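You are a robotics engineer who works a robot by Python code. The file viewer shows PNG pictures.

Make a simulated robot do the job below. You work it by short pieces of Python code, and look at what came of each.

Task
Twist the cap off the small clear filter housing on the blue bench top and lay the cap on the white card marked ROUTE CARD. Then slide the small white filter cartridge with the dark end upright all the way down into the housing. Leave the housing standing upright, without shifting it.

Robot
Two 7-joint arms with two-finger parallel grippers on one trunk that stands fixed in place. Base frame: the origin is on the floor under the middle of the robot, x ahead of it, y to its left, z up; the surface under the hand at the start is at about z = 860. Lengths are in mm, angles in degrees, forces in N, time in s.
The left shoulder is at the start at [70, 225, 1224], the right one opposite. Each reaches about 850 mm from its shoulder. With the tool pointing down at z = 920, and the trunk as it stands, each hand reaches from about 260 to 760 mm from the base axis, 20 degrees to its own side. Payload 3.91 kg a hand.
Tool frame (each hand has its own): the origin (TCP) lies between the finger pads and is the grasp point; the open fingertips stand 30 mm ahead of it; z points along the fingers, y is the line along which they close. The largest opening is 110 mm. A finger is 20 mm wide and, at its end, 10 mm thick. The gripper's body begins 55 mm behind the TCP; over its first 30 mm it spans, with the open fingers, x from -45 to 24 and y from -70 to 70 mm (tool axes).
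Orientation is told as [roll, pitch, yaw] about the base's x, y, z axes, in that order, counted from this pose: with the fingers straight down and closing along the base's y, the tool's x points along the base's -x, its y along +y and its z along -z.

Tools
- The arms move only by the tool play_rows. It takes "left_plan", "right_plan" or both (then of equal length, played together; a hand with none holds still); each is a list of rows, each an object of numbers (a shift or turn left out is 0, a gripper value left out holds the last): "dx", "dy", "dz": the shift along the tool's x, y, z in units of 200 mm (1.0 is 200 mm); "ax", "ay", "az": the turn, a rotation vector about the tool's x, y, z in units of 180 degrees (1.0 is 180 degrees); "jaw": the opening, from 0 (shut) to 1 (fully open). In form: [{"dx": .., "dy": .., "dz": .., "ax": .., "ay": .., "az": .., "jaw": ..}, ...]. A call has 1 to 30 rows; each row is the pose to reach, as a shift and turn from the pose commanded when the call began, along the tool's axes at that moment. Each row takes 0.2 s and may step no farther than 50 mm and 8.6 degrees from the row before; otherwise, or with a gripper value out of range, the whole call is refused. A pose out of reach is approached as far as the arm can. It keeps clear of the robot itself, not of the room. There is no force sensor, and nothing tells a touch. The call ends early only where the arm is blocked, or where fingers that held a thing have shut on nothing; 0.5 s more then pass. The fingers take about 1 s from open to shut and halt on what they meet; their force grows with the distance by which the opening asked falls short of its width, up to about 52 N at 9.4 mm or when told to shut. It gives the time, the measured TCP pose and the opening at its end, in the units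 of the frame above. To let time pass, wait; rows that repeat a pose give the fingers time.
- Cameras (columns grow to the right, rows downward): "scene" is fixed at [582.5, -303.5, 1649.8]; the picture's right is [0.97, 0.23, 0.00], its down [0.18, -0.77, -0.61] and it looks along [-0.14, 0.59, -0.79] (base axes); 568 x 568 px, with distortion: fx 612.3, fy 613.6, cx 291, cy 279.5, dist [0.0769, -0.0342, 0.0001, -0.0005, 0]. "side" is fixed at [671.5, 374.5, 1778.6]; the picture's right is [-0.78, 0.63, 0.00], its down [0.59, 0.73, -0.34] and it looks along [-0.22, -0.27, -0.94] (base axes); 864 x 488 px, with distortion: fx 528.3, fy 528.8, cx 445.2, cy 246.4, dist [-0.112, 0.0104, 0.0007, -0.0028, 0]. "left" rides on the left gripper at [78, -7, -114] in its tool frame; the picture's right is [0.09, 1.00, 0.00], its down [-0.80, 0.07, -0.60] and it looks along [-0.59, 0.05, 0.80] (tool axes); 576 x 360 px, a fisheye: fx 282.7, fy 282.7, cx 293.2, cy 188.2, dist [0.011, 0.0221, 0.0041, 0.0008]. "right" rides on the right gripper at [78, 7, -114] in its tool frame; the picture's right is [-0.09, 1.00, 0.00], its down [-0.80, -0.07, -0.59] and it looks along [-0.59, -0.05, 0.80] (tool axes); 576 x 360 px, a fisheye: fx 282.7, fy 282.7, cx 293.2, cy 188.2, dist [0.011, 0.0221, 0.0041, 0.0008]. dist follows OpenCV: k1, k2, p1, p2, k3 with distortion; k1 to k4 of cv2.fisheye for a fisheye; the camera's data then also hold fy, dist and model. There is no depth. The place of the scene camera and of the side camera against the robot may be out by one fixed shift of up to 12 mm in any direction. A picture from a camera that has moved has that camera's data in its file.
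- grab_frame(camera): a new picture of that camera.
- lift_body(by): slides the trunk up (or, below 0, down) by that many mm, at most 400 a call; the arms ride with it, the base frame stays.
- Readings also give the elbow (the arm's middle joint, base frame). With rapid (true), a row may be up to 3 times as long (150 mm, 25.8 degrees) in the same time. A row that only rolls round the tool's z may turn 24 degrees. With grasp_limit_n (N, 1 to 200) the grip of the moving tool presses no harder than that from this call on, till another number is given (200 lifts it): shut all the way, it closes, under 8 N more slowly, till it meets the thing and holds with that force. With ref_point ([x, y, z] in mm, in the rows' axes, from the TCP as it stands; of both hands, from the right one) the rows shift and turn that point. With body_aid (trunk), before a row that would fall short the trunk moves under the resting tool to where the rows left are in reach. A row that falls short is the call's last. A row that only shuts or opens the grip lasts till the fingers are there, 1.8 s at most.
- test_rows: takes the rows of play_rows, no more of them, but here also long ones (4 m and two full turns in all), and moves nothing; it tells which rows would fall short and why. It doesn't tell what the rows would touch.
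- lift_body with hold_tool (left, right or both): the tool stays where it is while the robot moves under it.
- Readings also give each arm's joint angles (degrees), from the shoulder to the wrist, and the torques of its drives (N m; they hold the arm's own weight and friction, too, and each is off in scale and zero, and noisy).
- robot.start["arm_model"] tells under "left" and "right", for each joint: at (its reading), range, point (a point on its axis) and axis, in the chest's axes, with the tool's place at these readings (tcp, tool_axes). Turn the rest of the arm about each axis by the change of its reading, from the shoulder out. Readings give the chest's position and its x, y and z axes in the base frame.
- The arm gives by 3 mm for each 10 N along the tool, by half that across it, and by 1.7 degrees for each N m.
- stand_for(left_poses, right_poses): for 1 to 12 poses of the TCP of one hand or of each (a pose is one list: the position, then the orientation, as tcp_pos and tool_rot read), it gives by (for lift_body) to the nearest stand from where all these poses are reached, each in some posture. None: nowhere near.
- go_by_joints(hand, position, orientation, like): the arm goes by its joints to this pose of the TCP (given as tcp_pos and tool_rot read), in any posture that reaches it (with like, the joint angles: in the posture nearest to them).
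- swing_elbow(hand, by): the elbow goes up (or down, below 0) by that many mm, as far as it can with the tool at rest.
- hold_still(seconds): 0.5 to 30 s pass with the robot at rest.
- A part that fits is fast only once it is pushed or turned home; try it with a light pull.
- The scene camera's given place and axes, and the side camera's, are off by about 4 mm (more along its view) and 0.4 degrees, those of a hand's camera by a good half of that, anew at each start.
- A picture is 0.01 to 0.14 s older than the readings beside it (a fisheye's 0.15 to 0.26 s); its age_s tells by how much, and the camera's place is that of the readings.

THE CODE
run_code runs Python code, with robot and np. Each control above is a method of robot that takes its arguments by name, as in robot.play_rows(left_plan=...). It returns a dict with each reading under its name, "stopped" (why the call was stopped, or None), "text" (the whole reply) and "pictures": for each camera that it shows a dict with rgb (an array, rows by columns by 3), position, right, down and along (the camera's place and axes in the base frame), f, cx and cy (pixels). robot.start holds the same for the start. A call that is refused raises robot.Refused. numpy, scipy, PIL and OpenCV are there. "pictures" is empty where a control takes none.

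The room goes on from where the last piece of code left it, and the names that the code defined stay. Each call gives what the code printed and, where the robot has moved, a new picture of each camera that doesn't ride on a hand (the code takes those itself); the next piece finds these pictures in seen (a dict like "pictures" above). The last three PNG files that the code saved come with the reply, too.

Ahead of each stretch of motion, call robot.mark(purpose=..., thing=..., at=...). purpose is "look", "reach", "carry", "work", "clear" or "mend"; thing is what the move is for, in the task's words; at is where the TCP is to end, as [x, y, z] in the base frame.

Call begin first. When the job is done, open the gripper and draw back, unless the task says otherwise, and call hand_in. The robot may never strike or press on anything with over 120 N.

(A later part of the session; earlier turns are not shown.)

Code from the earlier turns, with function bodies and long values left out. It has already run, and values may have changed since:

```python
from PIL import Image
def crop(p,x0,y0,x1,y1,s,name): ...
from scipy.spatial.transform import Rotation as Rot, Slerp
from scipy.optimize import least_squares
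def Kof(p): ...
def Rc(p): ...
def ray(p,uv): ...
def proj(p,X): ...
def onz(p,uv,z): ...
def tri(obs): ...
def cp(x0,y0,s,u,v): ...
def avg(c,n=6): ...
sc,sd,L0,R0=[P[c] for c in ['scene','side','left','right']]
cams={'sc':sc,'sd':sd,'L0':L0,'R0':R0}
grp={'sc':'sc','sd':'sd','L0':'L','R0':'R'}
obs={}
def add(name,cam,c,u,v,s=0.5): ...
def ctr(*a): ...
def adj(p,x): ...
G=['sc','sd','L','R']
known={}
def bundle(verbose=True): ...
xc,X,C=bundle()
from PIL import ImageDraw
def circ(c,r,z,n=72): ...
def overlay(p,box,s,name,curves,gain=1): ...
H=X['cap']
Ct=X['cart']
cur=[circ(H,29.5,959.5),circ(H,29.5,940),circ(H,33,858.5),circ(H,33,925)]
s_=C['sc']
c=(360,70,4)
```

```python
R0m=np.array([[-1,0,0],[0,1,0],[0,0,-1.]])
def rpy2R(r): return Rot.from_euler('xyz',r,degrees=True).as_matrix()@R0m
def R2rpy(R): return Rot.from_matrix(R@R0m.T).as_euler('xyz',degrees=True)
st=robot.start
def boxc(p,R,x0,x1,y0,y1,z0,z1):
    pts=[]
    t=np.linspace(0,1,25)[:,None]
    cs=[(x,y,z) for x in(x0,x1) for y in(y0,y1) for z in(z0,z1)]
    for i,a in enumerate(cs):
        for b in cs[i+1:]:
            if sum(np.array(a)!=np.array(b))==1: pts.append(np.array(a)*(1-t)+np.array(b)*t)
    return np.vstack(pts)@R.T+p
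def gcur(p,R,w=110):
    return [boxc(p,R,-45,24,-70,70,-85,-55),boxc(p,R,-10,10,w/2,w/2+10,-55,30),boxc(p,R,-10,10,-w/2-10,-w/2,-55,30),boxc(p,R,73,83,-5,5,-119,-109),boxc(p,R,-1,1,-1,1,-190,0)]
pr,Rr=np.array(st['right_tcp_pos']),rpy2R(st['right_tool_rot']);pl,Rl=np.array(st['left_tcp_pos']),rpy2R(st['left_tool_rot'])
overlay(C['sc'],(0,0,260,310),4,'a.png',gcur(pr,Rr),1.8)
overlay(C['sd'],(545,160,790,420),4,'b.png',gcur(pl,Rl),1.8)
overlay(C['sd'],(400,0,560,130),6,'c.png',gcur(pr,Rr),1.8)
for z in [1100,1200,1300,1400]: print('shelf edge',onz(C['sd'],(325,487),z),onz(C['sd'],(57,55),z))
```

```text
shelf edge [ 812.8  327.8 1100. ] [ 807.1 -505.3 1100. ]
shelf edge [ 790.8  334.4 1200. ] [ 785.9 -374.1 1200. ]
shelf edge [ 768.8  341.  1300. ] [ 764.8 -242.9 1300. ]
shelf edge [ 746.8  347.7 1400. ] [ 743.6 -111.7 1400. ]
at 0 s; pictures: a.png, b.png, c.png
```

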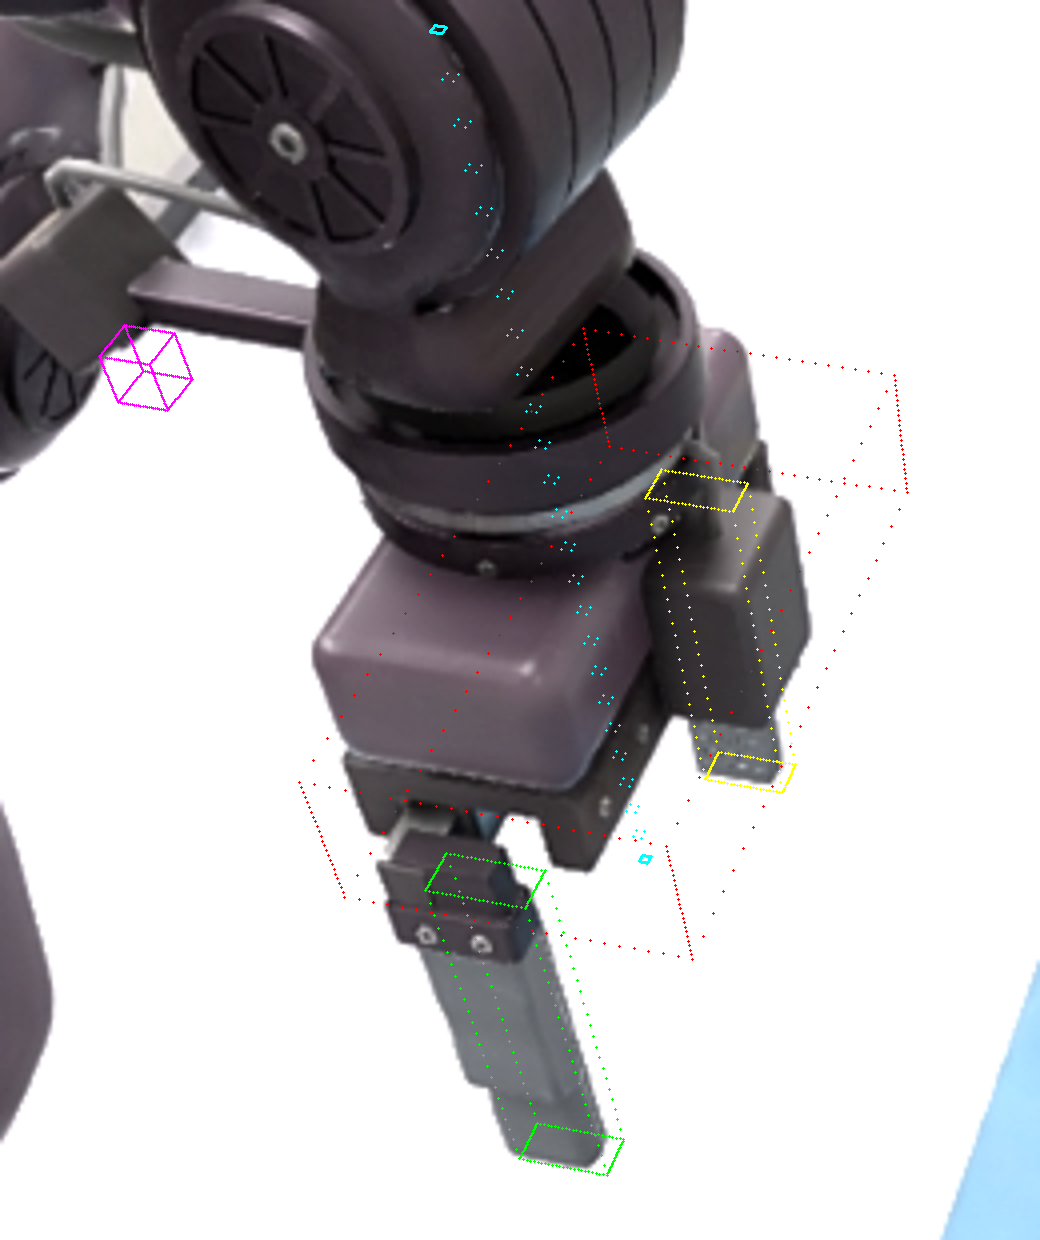

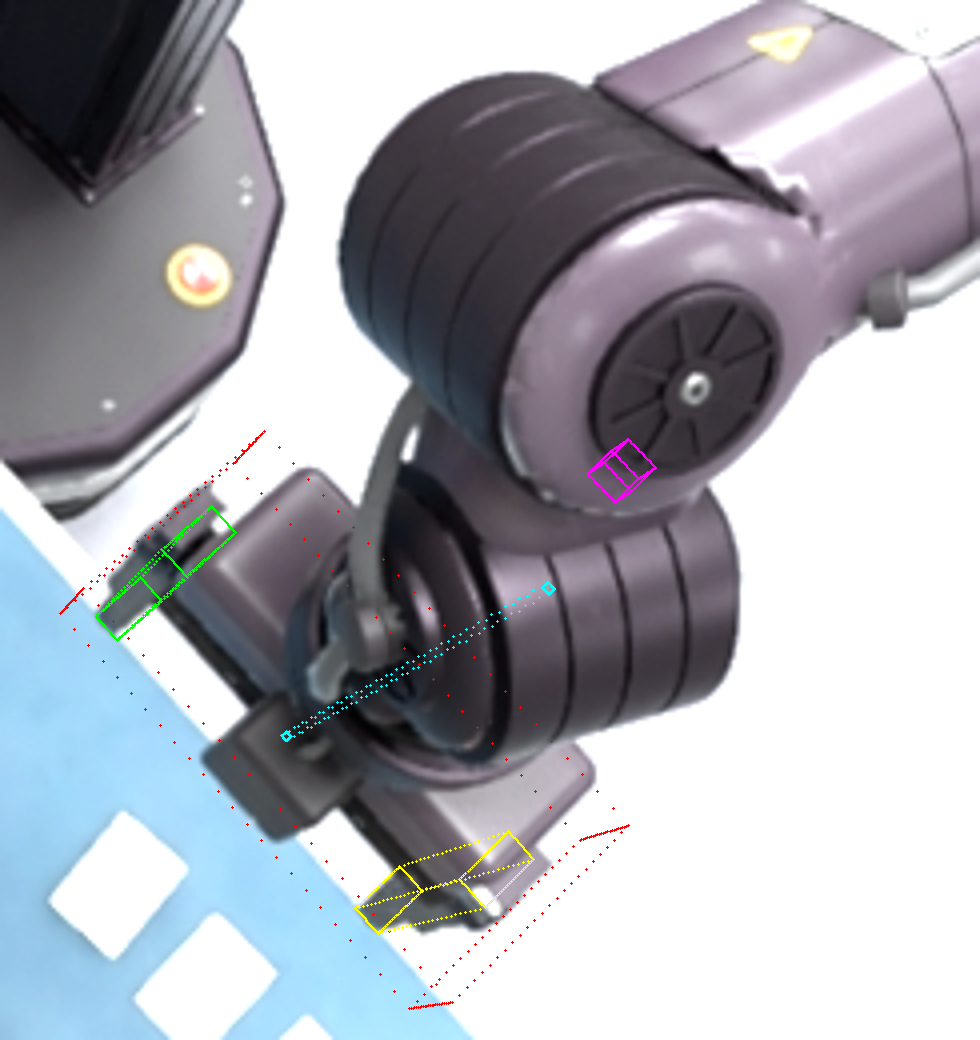

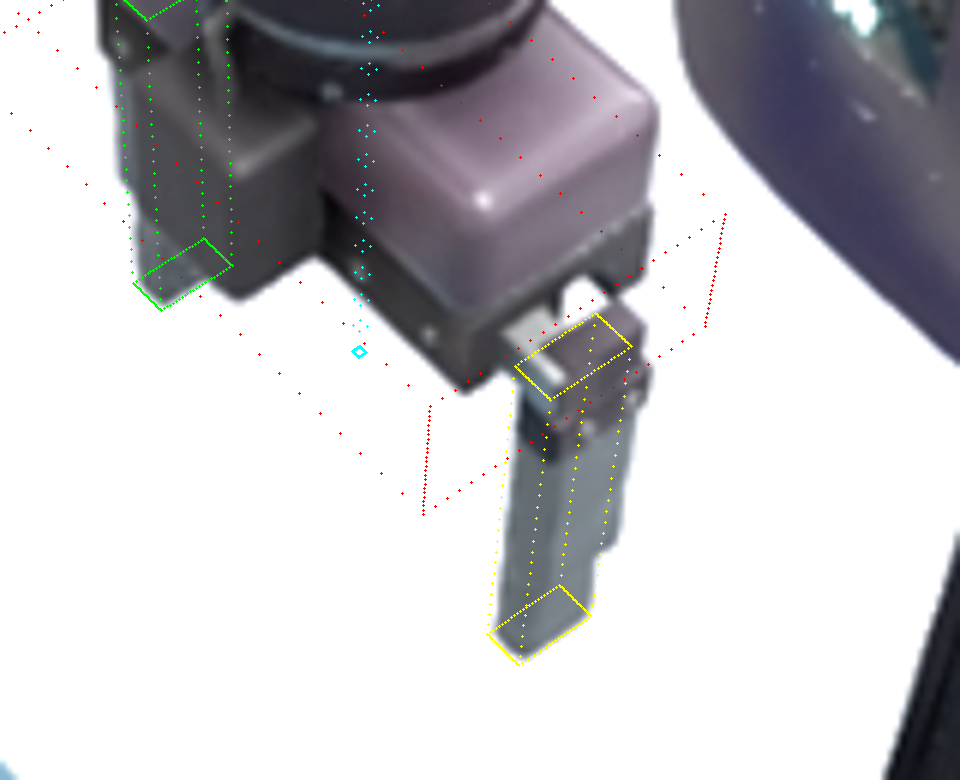

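```python
AM=robot.start['arm_model']
chest0=np.array(st['chest position']);CA=np.array(st['chest axes']).T
def fk(h,q,dz=0,pts=False):
    m=AM[h];R=np.eye(3);t=np.zeros(3);J=[]
    for i in range(7):
        a=np.array(m['axis'][i]);a/=np.linalg.norm(a);p=np.array(m['point'][i])
        J.append((CA@(R@p+t)+chest0+[0,0,dz],CA@R@a))
        Ri=Rot.from_rotvec(a*np.radians(q[i]-m['at'][i])).as_matrix()
        t=R@(p-Ri@p)+t;R=R@Ri
    pos=CA@(R@np.array(m['tcp'])+t)+chest0+[0,0,dz];Rt=CA@R@np.array(m['tool_axes']).T
    return (pos,Rt,J) if pts else (pos,Rt)
print(fk('left',st['left_joint angles'])[0],fk('right',st['right_joint angles'])[0])
def ik(h,p,R,q0,dz=0,w=0.02,marg=2):
    rg=np.array(AM[h]['range']);lo=rg[:,0]+marg;hi=rg[:,1]-marg;q0=np.clip(q0,lo+1e-3,hi-1e-3)
    def f(q):
        a,B=fk(h,q,dz);return np.r_[a-p,np.degrees(Rot.from_matrix(B@R.T).as_rotvec())*4,w*(q-q0)]
    s=least_squares(f,q0,bounds=(lo,hi),max_nfev=80)
    return s.x,np.linalg.norm(s.fun[:6])
def sideR(yaw,pitch):
    y,p=np.radians([yaw,pitch]);z=np.array([np.cos(y)*np.cos(p),np.sin(y)*np.cos(p),-np.sin(p)])
    x=np.array([np.cos(y)*np.sin(p),np.sin(y)*np.sin(p),np.cos(p)]);return np.c_[x,np.cross(z,x),z]
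def downR(yaw): return rpy2R([0,0,yaw])
Hc=np.array([669.3,359.])
for yaw in [40,45,50,55,60]:
  for pitch in [12,18,25]:
    for back in [10,20]:
        R=sideR(yaw,pitch);p=np.r_[Hc,888]-R[:,2]*back
        try:
            r=robot.stand_for(right_poses=[list(p)+list(R2rpy(R))],left_poses=[[Hc[0],Hc[1],972,0,0,0]])
            print(yaw,pitch,back,r['text'][:150])
        except Exception as e: print(yaw,pitch,back,e)
```

```text
[ 435.2  418.4 1141.1] [ 369.6   38.9 1244.6]
40 12 10 by: None
40 12 20 by: None
40 18 10 by: None
40 18 20 by: None
40 25 10 by: None
40 25 20 by: None
45 12 10 by: None
45 12 20 by: None
45 18 10 by: None
45 18 20 by: None
45 25 10 by: None
45 25 20 by: None
50 12 10 by: None
50 12 20 by: None
50 18 10 by: None
50 18 20 by: None
50 25 10 by: None
50 25 20 by: None
55 12 10 by: None
55 12 20 by: None
55 18 10 by: None
55 18 20 by: None
55 25 10 by: None
55 25 20 by: None
60 12 10 by: None
60 12 20 by: None
60 18 10 by: None
60 18 20 by: None
60 25 10 by: None
60 25 20 by: None
at 0 s; pictures: scene, side
```

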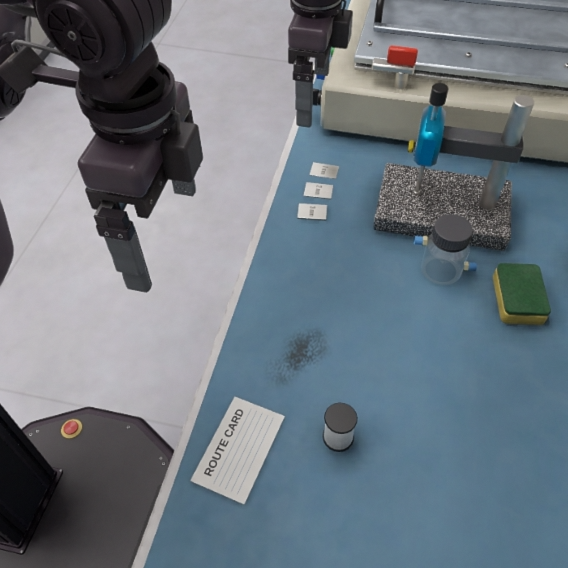

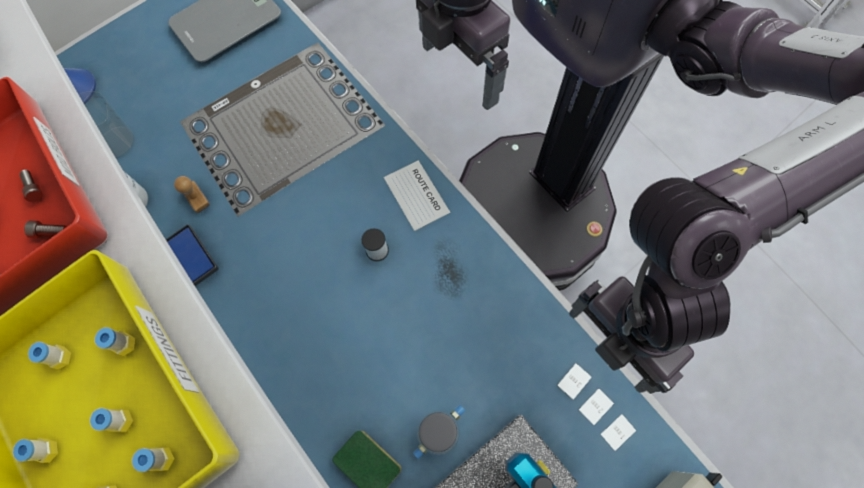

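```python
rng=np.random.default_rng(0)
def ikm(h,p,R,dz,n=8):
    rg=np.array(AM[h]['range']);best=None
    for k in range(n):
        q0=np.array(AM[h]['at']) if k==0 else rng.uniform(rg[:,0],rg[:,1])
        q,e=ik(h,p,R,q0,dz,w=0.002,marg=.5)
        if best is None or e<best[1]-.2: best=(q,e)
        if e<.3:break
    return best
for yaw in [-180,-90,0,90]:
    print('L',yaw,robot.stand_for(left_poses=[[Hc[0],Hc[1],972,0,0,yaw]])['text'])
for dz in [0,-100,-200,-300]:
    print('Lik',dz,ikm('left',np.r_[Hc,972],downR(0),dz))
for yaw,pitch,back in [(44,0,20),(44,12,20),(44,12,40),(44,12,60),(30,12,20)]:
    R=sideR(yaw,pitch);p=np.r_[Hc,888]-R[:,2]*back
    print('R',yaw,pitch,back,robot.stand_for(right_poses=[list(p)+list(R2rpy(R))])['text'])
    for dz in [-150,-250,-330]: print('   ',dz,ikm('right',p,R,dz,4))
```

```text
L -180 by: 0.0
L -90 by: 0.0
L 0 by: 0.0
L 90 by: 0.0
Lik 0 (array([  98.5,   11.3,  146.5,   24.7,   66.2,   55.3, -134.4]), np.float64(3.060883086373504))
Lik -100 (array([  91.2,    6.3,  -10.2,    2.5,   70.1, -100.8,  -76.3]), np.float64(0.00033083209934237567))
Lik -200 (array([ 121.7,    8.9,  146.5,   34.6,   75.4,   65.3, -129.3]), np.float64(29.878709162237293))
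Lik -300 (array([ 108.3,   10.5,  -10.2,    5.6,   15.6, -114.5,  -27.5]), np.float64(0.0006100743439146506))
solution.py:74: UserWarning: Gimbal lock detected. Setting third angle to zero since it is not possible to uniquely determine all angles.
R 44 0 20 by: -300.0
    -150 (array([  67. ,  -22.5,  -93.7,   35.1,   17. ,  -11.3, -106.5]), np.float64(15.030497030627432))
    -250 (array([ 36.6, -22.5, -38.2,  67.2,  -1.8, -15.3, 171.5]), np.float64(98.0528831108889))
    -330 (array([ 101.2,  -22.2, -111.3,   44.3,    0.4,  -20.6,  -62.6]), np.float64(0.0017635472667792659))
R 44 12 20 by: None
    -150 (array([  72.6,  -22.5,  -90.3,   36.9,    0.8,  -16.3, -102. ]), np.float64(8.462002230763973))
    -250 (array([ 37.9, -22.5, -40.5,  70.8,   2.5, -29.1, 171.5]), np.float64(107.86744663498841))
    -330 (array([ 43.5, -22.5, -42. ,  75.1,   6.2, -36. , 171.5]), np.float64(125.32716190125112))
R 44 12 40 by: -300.0
    -150 (array([ 31.2, -22.5, -38.4,  65.9,  -0.9, -21.7, 171.5]), np.float64(79.26962422495895))
    -250 (array([ 91.2, -16.9, -96.8,  50.8, -10.5, -22. , -79. ]), np.float64(0.0069221056281916025))
    -330 (array([  75.2,  -22.5,  -53.1,   50.1,  -15.6,  -33.3, -126.8]), np.float64(0.0002235002533217693))
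R 44 12 60 by: -300.0
    -150 (array([  80.4,  -14.3, -102.1,   53.9,    0.9,  -24.8,  -86.4]), np.float64(0.005886634716550021))
    -250 (array([  97.7,  -13.5, -104. ,   59.3,  -10.7,  -24.2,  -67.9]), np.float64(0.0023091932754293423))
    -330 (array([ 90. , -13.1, -76.4,  57.8, -21.3, -28.4, -91.8]), np.float64(0.001593238558008792))
R 30 12 20 by: None
    -150 (array([ 31.2, -22.5, -45.8,  66.6,  14. , -23.3, 171.5]), np.float64(105.92189416896818))
    -250 (array([ 82.8, -22.5, -86. ,  46. ,  -7.3, -37.3, -93. ]), np.float64(18.31368728826416))
    -330 (array([ 91.8, -22.5, -81. ,  46.1, -17.1, -37.1, -87.2]), np.float64(20.353036858389686))
at 0 s; pictures: scene, side
```

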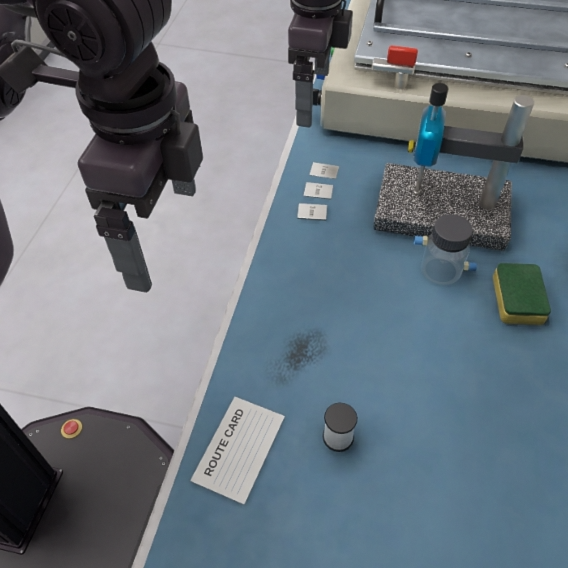

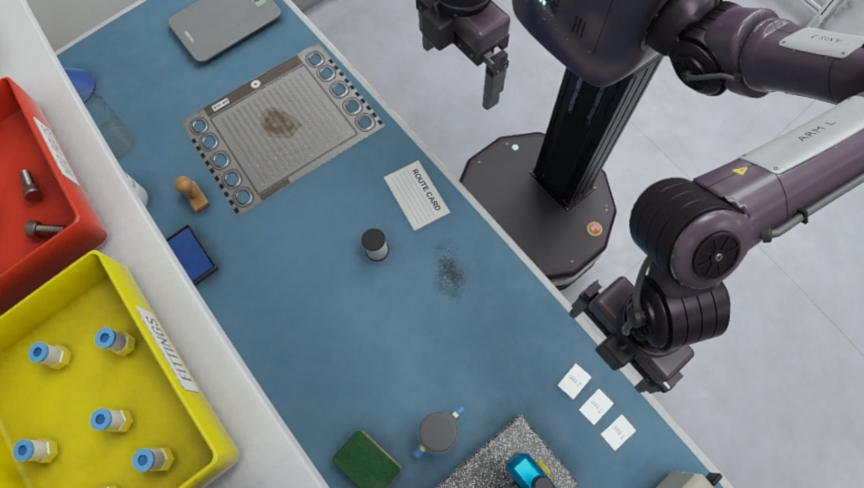

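```python
import warnings;warnings.filterwarnings('ignore')
for h in ['left','right']:
    p,R,J=fk(h,np.array([90,0,0,0,0,0,0.]),0,True);print(h,p,np.round(R,2).tolist())
    for a,b in J: print('  ',a,np.round(b,2).tolist())
def maxreach(yaw,pitch,dz,zc=890,marg=2):
    R=sideR(yaw,pitch);rg=np.array(AM['right']['range']);lo=np.r_[rg[:,0]+marg,-100];hi=np.r_[rg[:,1]-marg,300]
    def f(x):
        a,B=fk('right',x[:7],dz);return np.r_[a-(np.r_[Hc,zc]-R[:,2]*x[7]),np.degrees(Rot.from_matrix(B@R.T).as_rotvec())*4,0.02*(x[7]+100)]
    s=least_squares(f,[85,-15,-90,50,0,-20,-90,40],bounds=(lo,hi));return s.x
for dz in [-150,-200,-250,-300]:
  for pitch in [5,10,15,20]:
    print(dz,pitch,[(yaw,round(maxreach(yaw,pitch,dz)[7],1)) for yaw in [45,50,55,60,65,70]])
x=maxreach(55,12,-220);print(x);print(np.array([j[0] for j in fk('right',x[:7],-220,True)[2]]))
```

```text
left [ 919.9  225.7 1223.8] [[0.0, -0.0, 1.0], [0.0, 1.0, 0.0], [-1.0, 0.0, 0.0]]
   [  69.8  155.2 1223.7] [0.0, -1.0, 0.0]
   [  69.8  225.2 1223.7] [-0.0, -0.0, 1.0]
   [ 159.9  225.3 1223.7] [-1.0, -0.0, -0.0]
   [ 369.9  225.4 1243.7] [0.0, -1.0, -0.0]
   [ 654.9  225.5 1223.7] [-0.0, -0.0, 1.0]
   [ 729.9  225.5 1223.7] [0.0, -1.0, -0.0]
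   [ 784.9  225.6 1223.8] [-1.0, -0.0, -0.0]
right [ 919.9 -224.5 1223.7] [[0.0, -0.0, 1.0], [-0.0, 1.0, 0.0], [-1.0, -0.0, 0.0]]
   [  70.  -154.8 1223.7] [0.0, -1.0, 0.0]
   [  70.  -224.8 1223.7] [0.0, -0.0, -1.0]
   [ 160.1 -224.7 1223.7] [1.0, 0.0, 0.0]
   [ 370.1 -224.6 1243.7] [0.0, -1.0, 0.0]
   [ 655.  -224.5 1223.7] [0.0, 0.0, -1.0]
   [ 729.9 -224.5 1223.7] [0.0, -1.0, 0.0]
   [ 784.9 -224.5 1223.7] [1.0, 0.0, 0.0]
-150 5 [(45, np.float64(33.9)), (50, np.float64(30.4)), (55, np.float64(29.7)), (60, np.float64(31.7)), (65, np.float64(36.7)), (70, np.float64(45.1))]
-150 10 [(45, np.float64(31.7)), (50, np.float64(28.5)), (55, np.float64(28.0)), (60, np.float64(30.1)), (65, np.float64(34.9)), (70, np.float64(43.0))]
-150 15 [(45, np.float64(32.9)), (50, np.float64(29.8)), (55, np.float64(29.4)), (60, np.float64(31.5)), (65, np.float64(36.2)), (70, np.float64(44.0))]
-150 20 [(45, np.float64(37.6)), (50, np.float64(34.4)), (55, np.float64(34.0)), (60, np.float64(36.0)), (65, np.float64(40.6)), (70, np.float64(48.1))]
-200 5 [(45, np.float64(24.8)), (50, np.float64(21.3)), (55, np.float64(20.5)), (60, np.float64(22.3)), (65, np.float64(26.8)), (70, np.float64(34.4))]
-200 10 [(45, np.float64(24.5)), (50, np.float64(21.3)), (55, np.float64(20.6)), (60, np.float64(22.4)), (65, np.float64(26.8)), (70, np.float64(34.2))]
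-200 15 [(45, np.float64(27.6)), (50, np.float64(24.3)), (55, np.float64(23.6)), (60, np.float64(25.4)), (65, np.float64(29.7)), (70, np.float64(36.9))]
-200 20 [(45, np.float64(34.3)), (50, np.float64(30.8)), (55, np.float64(29.9)), (60, np.float64(31.6)), (65, np.float64(35.8)), (70, np.float64(42.8))]
-250 5 [(45, np.float64(19.1)), (50, np.float64(15.7)), (55, np.float64(14.9)), (60, np.float64(16.5)), (65, np.float64(20.6)), (70, np.float64(27.8))]
-250 10 [(45, np.float64(20.8)), (50, np.float64(17.4)), (55, np.float64(16.5)), (60, np.float64(18.1)), (65, np.float64(22.2)), (70, np.float64(29.2))]
-250 15 [(45, np.float64(25.8)), (50, np.float64(22.2)), (55, np.float64(21.3)), (60, np.float64(22.7)), (65, np.float64(26.7)), (70, np.float64(33.6))]
-250 20 [(45, np.float64(34.6)), (50, np.float64(30.6)), (55, np.float64(29.3)), (60, np.float64(30.6)), (65, np.float64(34.4)), (70, np.float64(41.1))]
-300 5 [(45, np.float64(17.0)), (50, np.float64(13.5)), (55, np.float64(12.6)), (60, np.float64(14.0)), (65, np.float64(18.0)), (70, np.float64(24.9))]
-300 10 [(45, np.float64(20.5)), (50, np.float64(16.9)), (55, np.float64(15.9)), (60, np.float64(17.2)), (65, np.float64(21.2)), (70, np.float64(28.0))]
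-300 15 [(45, np.float64(27.5)), (50, np.float64(23.6)), (55, np.float64(22.3)), (60, np.float64(23.5)), (65, np.float64(27.3)), (70, np.float64(34.0))]
-300 20 [(45, np.float64(38.6)), (50, np.float64(33.9)), (55, np.float64(32.2)), (60, np.float64(33.1)), (65, np.float64(36.6)), (70, np.float64(43.2))]
[ 83.  -21.  -90.1  35.7  -7.9  -2.7 -95.3  19.7]
[[  70.  -154.8 1003.7]
 [  70.  -224.8 1003.7]
 [ 153.4 -192.4  993.4]
 [ 340.9  -98.4  970.2]
 [ 512.4  128.9  948.8]
 [ 551.6  191.   933.6]
 [ 582.5  235.   922.2]]
at 0 s; pictures: none, as the robot has not moved
```

```python
from scipy.optimize import minimize
def bestmargin(h,p,R,dz,q0):
    rg=np.array(AM[h]['range'])
    def ce(x):
        a,B=fk(h,x[:7],dz);return np.r_[(a-p)/10,(B[:2,2]-R[:2,2])*57]
    s=minimize(lambda x:-x[7],np.r_[q0,0],constraints=[{'type':'eq','fun':ce},{'type':'ineq','fun':lambda x:np.r_[x[:6]-rg[:6,0]-x[7],rg[:6,1]-x[:6]-x[7]]}],method='SLSQP',options={'maxiter':150})
    return s.x,round(float(np.abs(ce(s.x)).max()),2)
for dz in [-180,-210,-240]:
    for z in [970,1005,1030]:
        print(dz,z,bestmargin('left',np.r_[Hc,z],downR(0),dz,[95,8,-10,10,50,-105,0]))
for back in [15,20,25]:
  for pitch in [8,10,12]:
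    R=sideR(54,pitch);p=np.r_[Hc,894]-R[:,2]*back
    print(back,pitch,robot.stand_for(right_poses=[list(p)+list(R2rpy(R))])['text'],robot.stand_for(right_poses=[list(p)+list(R2rpy(R))],left_poses=[[Hc[0],Hc[1],972,0,0,0]])['text'])
r=robot.test_rows(left_plan=[{'dx':-(669-438)/200,'dy':-61/200,'dz':100/200}]);print(r['text']);print(r.keys())
```

```text
-180 970 (array([  96.7,    7.5,  -21. ,    4.2,   61.7, -112.8,    0. ,    2.2]), 0.0)
-180 1005 (array([ 100.5,    7.6,  -20.8,    3.3,   54.4, -113.7,    0. ,    1.3]), 0.0)
-180 1030 (array([ 103.1,    7.9,  -19.7,    3.1,   47.5, -113.9,    0. ,    1.1]), 0.0)
-210 970 (array([ 100. ,    7.6,  -20.9,    3.4,   55.6, -113.6,    0. ,    1.4]), 0.0)
-210 1005 (array([ 103.6,    8. ,  -19.4,    3.1,   45.9, -113.9,    0. ,    1.1]), 0.0)
-210 1030 (array([ 106.2,    8.6,  -16.9,    3.1,   36.3, -113.9,   -0. ,    1.1]), 0.0)
-240 970 (array([ 103.1,    7.9,  -19.7,    3.1,   47.5, -113.9,    0. ,    1.1]), 0.0)
-240 1005 (array([ 106.7,    8.8,  -16.2,    3.2,   33.9, -113.8,   -0. ,    1.2]), 0.0)
-240 1030 (array([ 109.2,   10.2,  -10.6,    3.5,   17. , -113.5,   -0. ,    1.5]), 0.0)
15 8 by: None by: None
15 10 by: None by: None
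15 12 by: None by: None
20 8 by: None by: None
20 10 by: None by: None
20 12 by: None by: None
25 8 by: -300.0 by: None
25 10 by: None by: None
25 12 by: None by: None
left hand would fall short: row 1 (row 1: joint 2, 5 at its end (1 is at the shoulder); short by 78.0 mm and 0.0 degrees; another posture of the arm reaches the last pose; with body_aid the robot looks for a place from which the rows are in reach)
dict_keys(['stopped', 'text', 'left hand would fall short', 'pictures'])
at 0 s; pictures: scene, side
```

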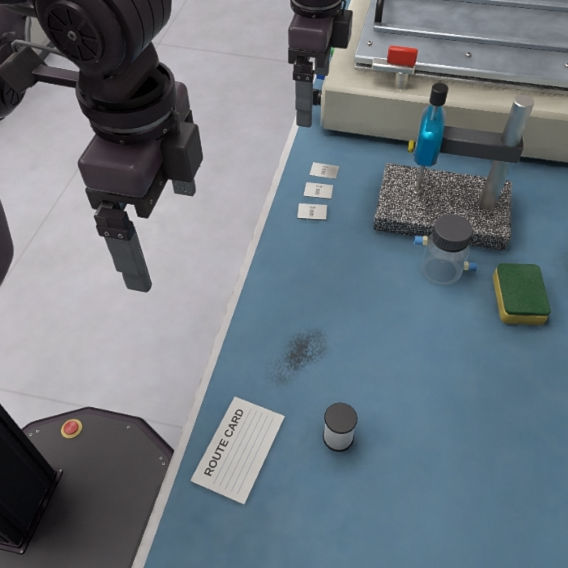

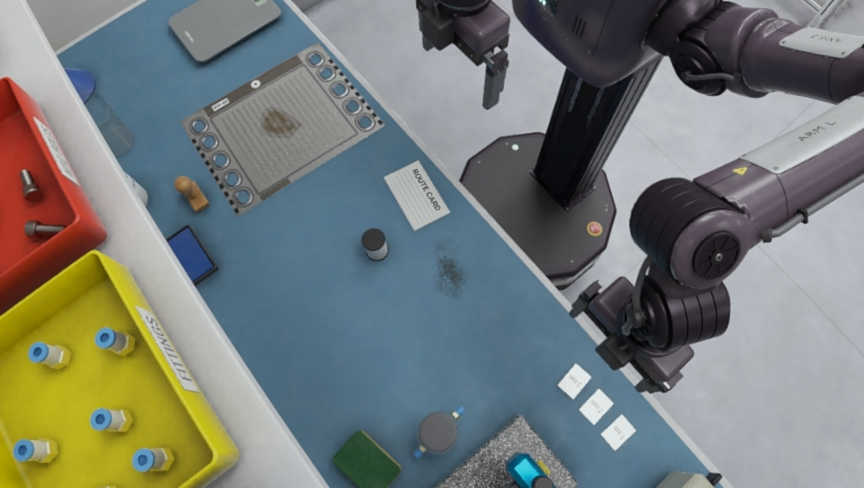

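```python
def rows_from(p0,R0,poses,jaws=None):
    rows=[]
    for i,(p,R) in enumerate(poses):
        d=R0.T@(np.array(p)-p0)/200;a=Rot.from_matrix(R0.T@R).as_rotvec()/np.pi
        r=dict(dx=d[0],dy=d[1],dz=d[2],ax=a[0],ay=a[1],az=a[2]);r={k:float(v) for k,v in r.items()}
        if jaws is not None and jaws[i] is not None: r['jaw']=float(jaws[i])
        rows.append(r)
    return rows
for dz in [-150,-200,-250]:
  for back in [0,15]:
    R=sideR(54,11);p=np.r_[Hc,894-dz]-R[:,2]*back
    poses=[([430,0,1150],downR(80)),([450,-20,1100],downR(160)),([480,50,1100],sideR(54,60)),(p-R[:,2]*120,R),(p,R)]
    r=robot.test_rows(right_plan=rows_from(pr,Rr,poses));print(dz,back,r['text'],'| model',[round(maxreach(54,11,dz,894,m)[7],1) for m in (0.01,1,2,3)])
sols=[]
rg=np.array(AM['left']['range'])
for k in range(40):
    x,e=bestmargin('left',np.r_[Hc,972],downR(0),-200,rng.uniform(rg[:,0],rg[:,1]))
    if e<.05 and fk('left',x[:7],-200)[1][2,2]<0 and not any(np.abs(x[:6]-s[:6]).max()<5 for s in sols): sols.append(x)
for s in sorted(sols,key=lambda s:-s[7])[:8]: print(s)
```

```text
-150 0 right hand would fall short: row 3, 4, 5 (row 3: joint 5, 7 at its end (1 is at the shoulder); short by 30.0 mm and 113.0 degrees; no clear posture reaches the last pose from here; with body_aid the robot looks for a place from which the rows are in reach) | model [np.float64(22.7), np.float64(24.9), np.float64(27.2), np.float64(29.7)]
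-150 15 right hand would fall short: row 3, 4, 5 (row 3: joint 5, 7 at its end (1 is at the shoulder); short by 30.0 mm and 113.0 degrees; the last pose is in reach with the trunk moved by -100.0 mm; with body_aid the robot looks for a place from which the rows are in reach) | model [np.float64(22.7), np.float64(24.9), np.float64(27.2), np.float64(29.7)]
-200 0 right hand would fall short: row 3, 4, 5 (row 3: joint 5, 7 at its end (1 is at the shoulder); short by 30.0 mm and 113.0 degrees; no clear posture reaches the last pose from here; with body_aid the robot looks for a place from which the rows are in reach) | model [np.float64(15.7), np.float64(18.0), np.float64(20.5), np.float64(23.1)]
-200 15 right hand would fall short: row 3, 4, 5 (row 3: joint 5, 7 at its end (1 is at the shoulder); short by 30.0 mm and 113.0 degrees; the last pose is in reach with the trunk moved by -50.0 mm; with body_aid the robot looks for a place from which the rows are in reach) | model [np.float64(15.7), np.float64(18.0), np.float64(20.5), np.float64(23.1)]
-250 0 right hand would fall short: row 3, 4, 5 (row 3: joint 5, 7 at its end (1 is at the shoulder); short by 30.0 mm and 113.0 degrees; no clear posture reaches the last pose from here; with body_aid the robot looks for a place from which the rows are in reach) | model [np.float64(12.1), np.float64(14.5), np.float64(17.1), np.float64(19.8)]
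-250 15 right hand would fall short: row 3, 4, 5 (row 3: joint 5, 7 at its end (1 is at the shoulder); short by 30.0 mm and 113.0 degrees; another posture of the arm reaches the last pose; with body_aid the robot looks for a place from which the rows are in reach) | model [np.float64(12.1), np.float64(14.5), np.float64(17.1), np.float64(19.8)]
[  99.5   17.2   17.     3.5  -57.4 -113.5  -23.4    1.5]
[   122.4     13.5    168.8     34.6     36.6     86.1 -26288.3    -21.8]
[ 262.9 -190.2  199.    36.3  -33.2 -123.4   87.  -167.2]
[ -93.1  167.5    0.6  331.3   -0.1  115.7   82.5 -187.3]
[  97.1    8.5  -23.4    7.3 -302.2 -116.5  -52.7 -218.2]
[-256.8   18.2 -168.3  362.8 -302.8 -251.5 -116.5 -218.8]
[  126.7   370.1   172.5  -317.3     0.4    83.3 20679.7  -319.3]
[  -53.3   169.8    -7.5  -317.3   360.4  -276.7 12412.2  -319.3]
at 0 s; pictures: scene, side
```

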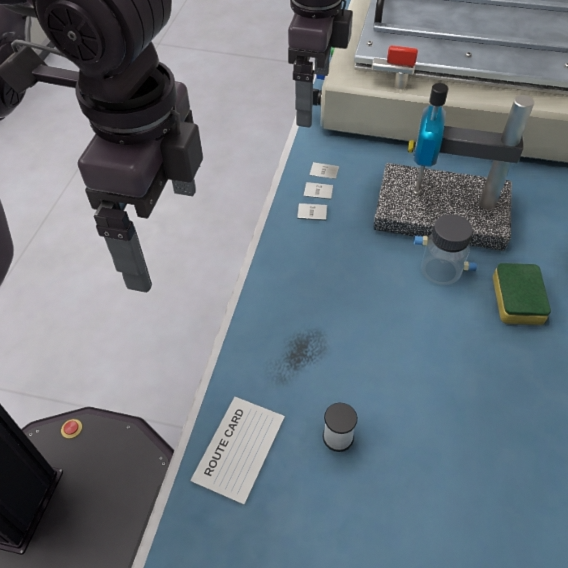

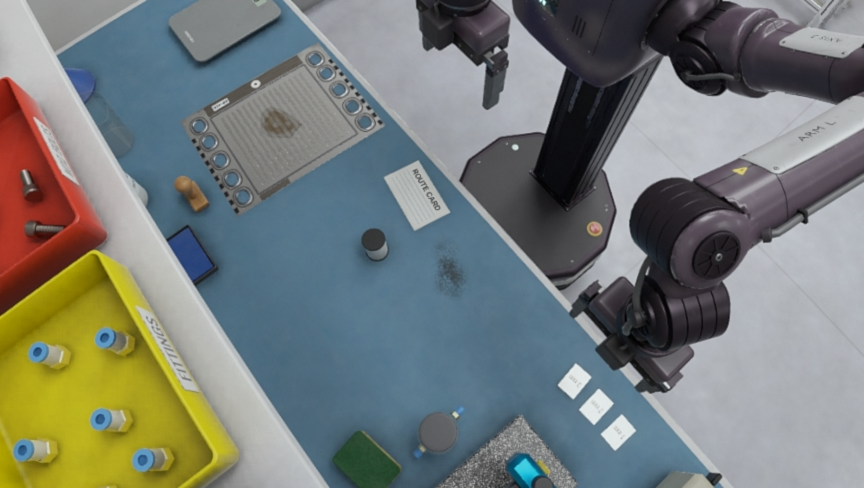

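```python
DZ=-230
RR=sideR(54,12);ZC=894
pRpre=np.r_[Hc,ZC]-RR[:,2]*95
qR,e=ik('right',pRpre,RR,[85,-8,-95,65,0,-20,-90],DZ,w=.005);print(pRpre,qR,e)
print(np.array([j[0] for j in fk('right',qR,DZ,True)[2]]))
pLpre=np.array([660,357,1012.])
x,e=bestmargin('left',pLpre,downR(0),DZ,[99.5,17,17,3.5,-57,-113.5,0]);print(x,e)
qL,e=ik('left',pLpre,downR(30),np.r_[x[:6],60],DZ,w=.005,marg=.5);print(qL,e)
print(np.array([j[0] for j in fk('left',qL,DZ,True)[2]]))
for h,q1 in [('left',qL),('right',qR)]:
    q0=np.array(AM[h]['at'])
    for t in np.linspace(0,1,11):
        p,R,J=fk(h,q0+(q1-q0)*t,0,True);print(h,round(t,1),p,np.round(R[:,2],2).tolist(),'elb',J[3][0],'wr',J[5][0])
r=robot.test_rows(left_plan=rows_from(pl,Rl,[(pLpre-[0,0,DZ],downR(30))]));print(r['text'])
# gripper details
print('box corner',Rr.T@(tri([(C['sc'],cp(0,0,4,765,724)),(C['sd'],cp(400,0,6,165,222))])[0]-pr),Rr.T@(tri([(C['sc'],cp(0,0,4,810,635)),(C['sd'],cp(400,0,6,240,300))])[0]-pr))
for u,v in [(70,372),(0,288),(115,187),(187,265),(50,175)]:
    d=ray(C['sc'],cp(0,0,4,u,v));o=C['sc']['position']
    print([Rr.T@(o+d*(y-o[1])/d[1]-pr) for y in (35,48,61)])
```

```text
[614.7 283.8 913.8] [ 88.4  -1.3 -92.6  69.5  -9.3 -16.6 -87. ] 0.00013650686186236338
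[[  70.  -154.8  993.7]
 [  70.  -224.8  993.7]
 [ 160.  -222.7  991.1]
 [ 369.4 -198.   984.3]
 [ 481.5   64.3  969.2]
 [ 505.4  133.5  953.2]
 [ 537.1  177.   941.8]]
[ 107.8   16.5   14.3    0.8  -46.2 -116.2    0.    -1.2] 0.0
[ 107.1   15.7   10.8    2.5  -38.5 -114.5   54. ] 6.753230641348187
[[  69.8  155.2  993.7]
 [  69.8  225.2  993.7]
 [ 152.6  249.6 1019.3]
 [ 339.1  310.2 1097.3]
 [ 604.3  386.2 1171.3]
 [ 666.7  358.5 1202.3]
 [ 666.7  358.5 1147.3]]
left 0.0 [ 435.2  418.1 1141.3] [0.0, 0.0, -1.0] elb [ 137.4  436.2 1426.9] wr [ 434.7  418.  1331.3]
left 0.1 [ 492.6  505.4 1219.9] [0.44, 0.05, -0.9] elb [  92.6  475.7 1388.5] wr [ 409.   495.1 1390.3]
left 0.2 [ 506.7  609.1 1288.5] [0.71, 0.18, -0.67] elb [  68.1  504.3 1335.5] wr [ 370.9  574.1 1416.6]
left 0.3 [ 491.4  712.7 1315.9] [0.8, 0.35, -0.48] elb [  68.2  521.  1277.6] wr [ 339.   645.4 1407.4]
left 0.4 [ 475.5  793.3 1291.1] [0.76, 0.5, -0.42] elb [  92.5  525.1 1225.3] wr [ 330.8  699.1 1370.4]
left 0.5 [ 485.7  829.1 1228.6] [0.68, 0.54, -0.49] elb [ 136.6  516.2 1188. ] wr [ 356.6  726.  1322.6]
left 0.6 [ 530.6  807.6 1161. ] [0.6, 0.46, -0.65] elb [ 192.7  494.9 1172.7] wr [ 415.9  719.6 1284.3]
left 0.7 [ 596.1  730.7 1120.6] [0.52, 0.28, -0.8] elb [ 250.5  462.  1182.3] wr [ 496.8  676.6 1273.2]
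left 0.8 [ 655.   614.6 1124.6] [0.4, 0.09, -0.91] elb [ 299.6  419.  1215.5] wr [ 579.2  598.  1298.1]
left 0.9 [ 682.1  482.9 1170.3] [0.21, -0.03, -0.98] elb [ 331.2  367.6 1266.7] wr [ 641.5  489.  1355.8]
left 1.0 [ 666.6  358.5 1242.3] [-0.0, -0.0, -1.0] elb [ 339.1  310.2 1327.3] wr [ 666.7  358.5 1432.3]
right 0.0 [ 369.7   38.9 1244.4] [0.0, 0.0, -1.0] elb [ 235.1 -230.1 1475. ] wr [ 369.1   38.7 1434.4]
right 0.1 [ 399.2   71.5 1223.7] [0.04, 0.1, -0.99] elb [ 259.9 -226.9 1456.9] wr [ 391.1   52.7 1412.6]
right 0.2 [ 425.3  107.8 1205.1] [0.08, 0.22, -0.97] elb [ 282.7 -223.6 1436.3] wr [ 410.8   66.3 1389.9]
right 0.3 [ 448.6  145.7 1189.6] [0.11, 0.35, -0.93] elb [ 303.2 -220.4 1413.5] wr [ 428.5   79.1 1366.4]
right 0.4 [ 470.   183.1 1178.1] [0.14, 0.48, -0.86] elb [ 321.3 -217.2 1388.7] wr [ 444.2   91.1 1342.3]
right 0.5 [ 490.8  217.6 1170.5] [0.17, 0.61, -0.78] elb [ 336.7 -214.  1362.2] wr [ 458.2  102.  1317.7]
right 0.6 [ 512.3  247.2 1166.1] [0.22, 0.71, -0.67] elb [ 349.3 -210.8 1334.3] wr [ 470.6  111.6 1292.5]
right 0.7 [ 535.3  269.8 1163.4] [0.28, 0.79, -0.54] elb [ 359.  -207.6 1305.2] wr [ 481.6  119.6 1266.6]
right 0.8 [ 560.4  284.  1160.3] [0.36, 0.83, -0.42] elb [ 365.6 -204.4 1275.3] wr [ 491.1  126.  1239.9]
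right 0.9 [ 587.2  288.8 1154.6] [0.46, 0.83, -0.3] elb [ 369.1 -201.2 1244.9] wr [ 499.1  130.6 1212.2]
right 1.0 [ 614.7  283.8 1143.8] [0.57, 0.79, -0.21] elb [ 369.4 -198.  1214.3] wr [ 505.4  133.5 1183.2]
left hand would fall short: row 1 (row 1: joint 2, 5 at its end (1 is at the shoulder); short by 148.0 mm and 18.0 degrees; the last pose is in reach with the trunk moved by 150.0 mm; with body_aid the robot looks for a place from which the rows are in reach)
box corner [-40.1 -10.3 -58.3] [-41.9  14.6 -60.5]
[array([  90.1,   -5.6, -114.9]), array([ 101.2,    7.4, -104. ]), array([112.3,  20.4, -93.2])]
[array([  97.3,   -5.7, -131.4]), array([ 108.6,    7.4, -121.2]), array([ 119.9,   20.4, -110.9])]
[array([  65.4,   -5.8, -156.3]), array([  75.6,    7.3, -147. ]), array([  85.7,   20.3, -137.7])]
[array([  57. ,   -5.8, -142.7]), array([  66.8,    7.3, -132.9]), array([  76.6,   20.3, -123.1])]
[array([  77.3,   -5.7, -156.7]), array([  87.9,    7.3, -147.4]), array([  98.5,   20.3, -138.1])]
at 0 s; pictures: scene, side
```

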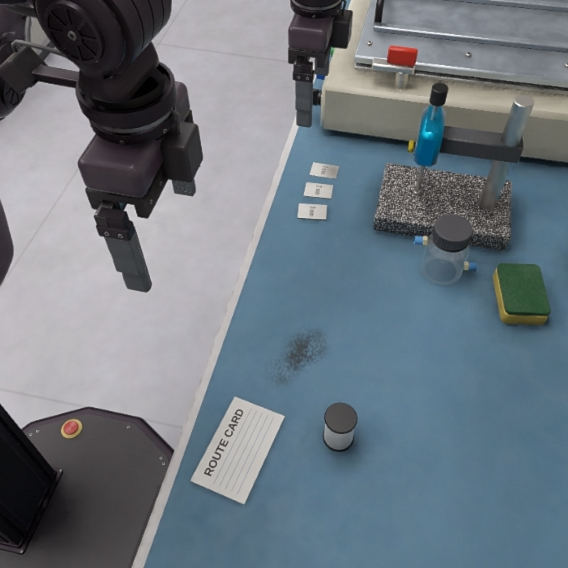

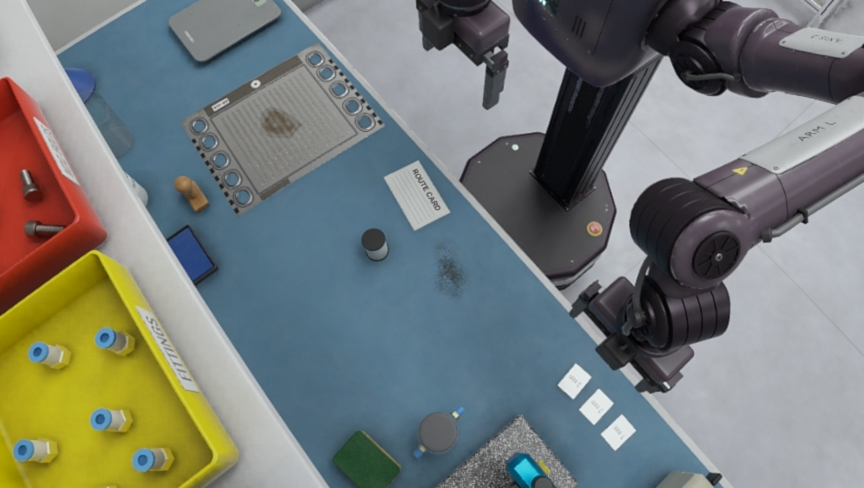

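```python
import re
def verdict(t):
    m=re.search(r'degrees; (.*?)(; with body_aid|\))',t);return m.group(1) if m else t
for dz in [-160,-210]:
  for z in [972,1005]:
    for yaw in [-120,-60,0,30,60,90,130,175]:
        r=robot.test_rows(left_plan=rows_from(pl,Rl,[(np.r_[Hc,z-dz],downR(yaw))]));print(dz,z,yaw,verdict(r['text']))
```

```text
-160 972 -120 another posture of the arm reaches the last pose
-160 972 -60 another posture of the arm reaches the last pose
-160 972 0 another posture of the arm reaches the last pose
-160 972 30 another posture of the arm reaches the last pose
-160 972 60 the last pose is in reach with the trunk moved by 50.0 mm
-160 972 90 the last pose is in reach with the trunk moved by 100.0 mm
-160 972 130 the last pose is in reach with the trunk moved by 100.0 mm
-160 972 175 another posture of the arm reaches the last pose
-160 1005 -120 another posture of the arm reaches the last pose
-160 1005 -60 another posture of the arm reaches the last pose
-160 1005 0 another posture of the arm reaches the last pose
-160 1005 30 another posture of the arm reaches the last pose
-160 1005 60 another posture of the arm reaches the last pose
-160 1005 90 another posture of the arm reaches the last pose
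-160 1005 130 another posture of the arm reaches the last pose
-160 1005 175 another posture of the arm reaches the last pose
-210 972 -120 another posture of the arm reaches the last pose
-210 972 -60 another posture of the arm reaches the last pose
-210 972 0 another posture of the arm reaches the last pose
-210 972 30 another posture of the arm reaches the last pose
-210 972 60 another posture of the arm reaches the last pose
-210 972 90 another posture of the arm reaches the last pose
-210 972 130 another posture of the arm reaches the last pose
-210 972 175 another posture of the arm reaches the last pose
-210 1005 -120 another posture of the arm reaches the last pose
-210 1005 -60 another posture of the arm reaches the last pose
-210 1005 0 another posture of the arm reaches the last pose
-210 1005 30 another posture of the arm reaches the last pose
-210 1005 60 another posture of the arm reaches the last pose
-210 1005 90 another posture of the arm reaches the last pose
-210 1005 130 another posture of the arm reaches the last pose
-210 1005 175 another posture of the arm reaches the last pose
at 0 s; pictures: scene, side
```

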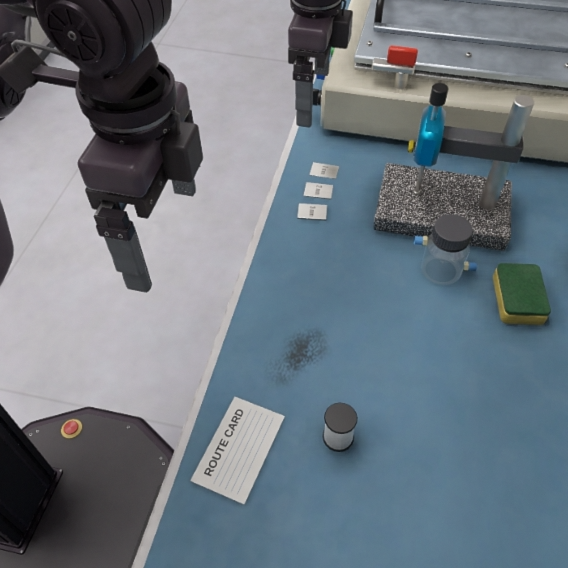

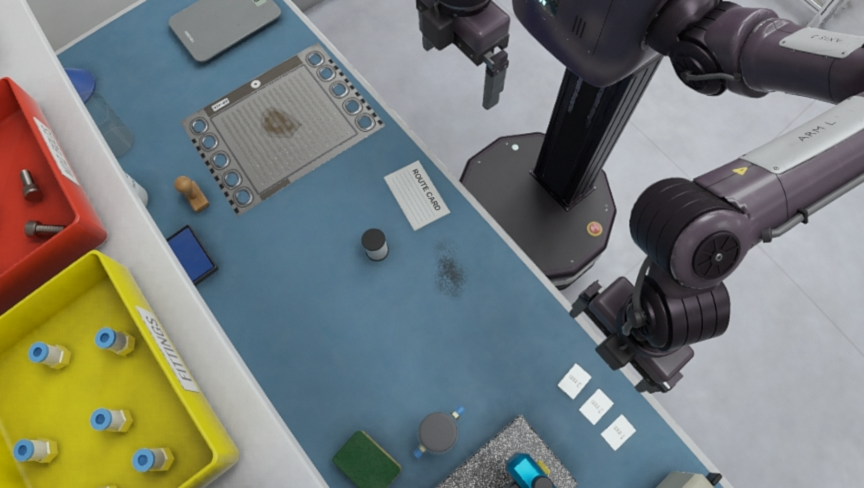

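```python
DZ=-220
pLpre=np.r_[Hc+[0.5,0],1008.]
x,e=bestmargin('left',pLpre,downR(0),DZ,[99.5,17,17,3.5,-57,-113.5,0]);print(x,e)
qL,e=ik('left',pLpre,downR(50),np.r_[x[:6],75],DZ,w=.005,marg=.9);print(qL,e)
q0=np.array(AM['left']['at'])
def jpath(h,qa,qb,n=9,dz=0): return [fk(h,qa+(qb-qa)*t,dz,True) for t in np.linspace(0,1,n)]
def dev(ps):
    a,b=ps[0],ps[-1];d=b-a;t=np.clip((ps-a)@d/(d@d+1e-9),0,1);return np.linalg.norm(ps-a-t[:,None]*d,axis=1).max()
def cost(qv):
    c=0
    for qa,qb in[(q0,qv),(qv,qL)]:
        F=jpath('left',qa,qb,7);ps=np.array([f[0] for f in F])
        c+=np.linalg.norm(np.diff(ps,axis=0),axis=1).sum()+3*max(0,dev(ps)-120)+5*max(0,min(ps[0,2],ps[-1,2])-25-ps[:,2].min())+3*max(0,1060-ps[:,2].min())
        c+=sum(np.degrees(Rot.from_matrix(a[1].T@b[1]).magnitude()) for a,b in zip(F,F[1:]))*1.0+np.linalg.norm(qb-qa)*1.5
        for p in ps: c+=5*max(0,140-np.linalg.norm(p-[np.clip(p[0],600,740),489,min(p[2],1102)]))+5*max(0,260-p[1])+5*max(0,p[0]-680)
    return c
s=minimize(cost,np.array([20,90,20,90,-70,-20,100.]),bounds=list(zip(rg[:,0]+4,rg[:,1]-4)),method='Powell',options={'maxfev':2500});qv=s.x;print(qv,s.fun)
for qa,qb in[(q0,qv),(qv,qL)]:
    F=jpath('left',qa,qb);print('dev',dev(np.array([f[0] for f in F])))
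    for p,R,J in F: print(p,np.round(R[:,2],2).tolist(),'elb',J[3][0],'wr',J[5][0])
```

```text
[ 105.4   15.9   11.5    3.2  -40.7 -113.8    0.     1.2] 0.0
[ 105.4   15.9   11.5    3.1  -40.7 -113.8   75.8] 3.06373115055452e-05
[ 52.4  70.3 -13.9  95.3 -78.6  14.1  95.2] 2310.8739486426707
dev 51.59842701078001
[ 435.2  418.1 1141.3] [0.0, 0.0, -1.0] elb [ 137.4  436.2 1426.9] wr [ 434.7  418.  1331.3]
[ 435.6  442.6 1152.1] [0.13, -0.07, -0.99] elb [ 105.1  464.6 1402.2] wr [ 411.2  456.1 1340. ]
[ 438.5  458.6 1156.2] [0.24, -0.14, -0.96] elb [  81.5  488.1 1369.2] wr [ 391.9  485.9 1338.4]
[ 446.2  465.  1156.3] [0.35, -0.22, -0.91] elb [  68.4  506.1 1331. ] wr [ 380.   506.1 1329.6]
[ 460.1  461.2 1155.6] [0.44, -0.29, -0.85] elb [  67.   518.3 1290.8] wr [ 377.   516.2 1317.4]
[ 479.8  446.6 1157.5] [0.51, -0.36, -0.78] elb [  77.4  524.5 1251.9] wr [ 383.2  515.6 1305.9]
[ 503.9  421.6 1165.3] [0.56, -0.43, -0.7] elb [  98.5  524.5 1217.8] wr [ 397.3  504.2 1299.1]
[ 529.6  386.5 1181.1] [0.59, -0.5, -0.63] elb [ 128.7  518.3 1191.2] wr [ 416.6  482.3 1300.1]
[ 553.5  342.2 1206.3] [0.61, -0.57, -0.55] elb [ 165.4  506.1 1174.6] wr [ 437.6  450.6 1310.8]
dev 218.00120395843496
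[ 553.5  342.2 1206.3] [0.61, -0.57, -0.55] elb [ 165.4  506.1 1174.6] wr [ 437.6  450.6 1310.8]
[ 619.4  409.5 1267.1] [0.83, -0.39, -0.4] elb [ 197.6  492.1 1169.9] wr [ 461.1  483.1 1342.1]
[ 662.5  478.7 1306.8] [0.94, -0.17, -0.3] elb [ 230.1  474.6 1172.9] wr [ 484.2  511.  1364.2]
[ 690.6  533.8 1317.2] [0.95, 0.02, -0.32] elb [ 261.1  453.8 1183.5] wr [ 510.6  529.4 1377.9]
[ 710.2  560.1 1301.7] [0.89, 0.14, -0.44] elb [ 288.9  430.  1201.1] wr [ 541.9  533.8 1385.8]
[ 722.5  549.7 1272.1] [0.76, 0.15, -0.63] elb [ 312.   403.5 1224.9] wr [ 577.5  520.2 1391.3]
[ 723.2  504.4 1243.1] [0.57, 0.09, -0.81] elb [ 329.1  374.6 1253.5] wr [ 614.3  486.4 1397.7]
[ 706.5  435.5 1226.3] [0.31, 0.02, -0.95] elb [ 339.2  343.8 1285.4] wr [ 647.   431.9 1406.7]
[ 669.8  359.  1228. ] [0.0, 0.0, -1.0] elb [ 341.7  311.4 1319. ] wr [ 669.7  359.  1418. ]
at 0 s; pictures: none, as the robot has not moved
```

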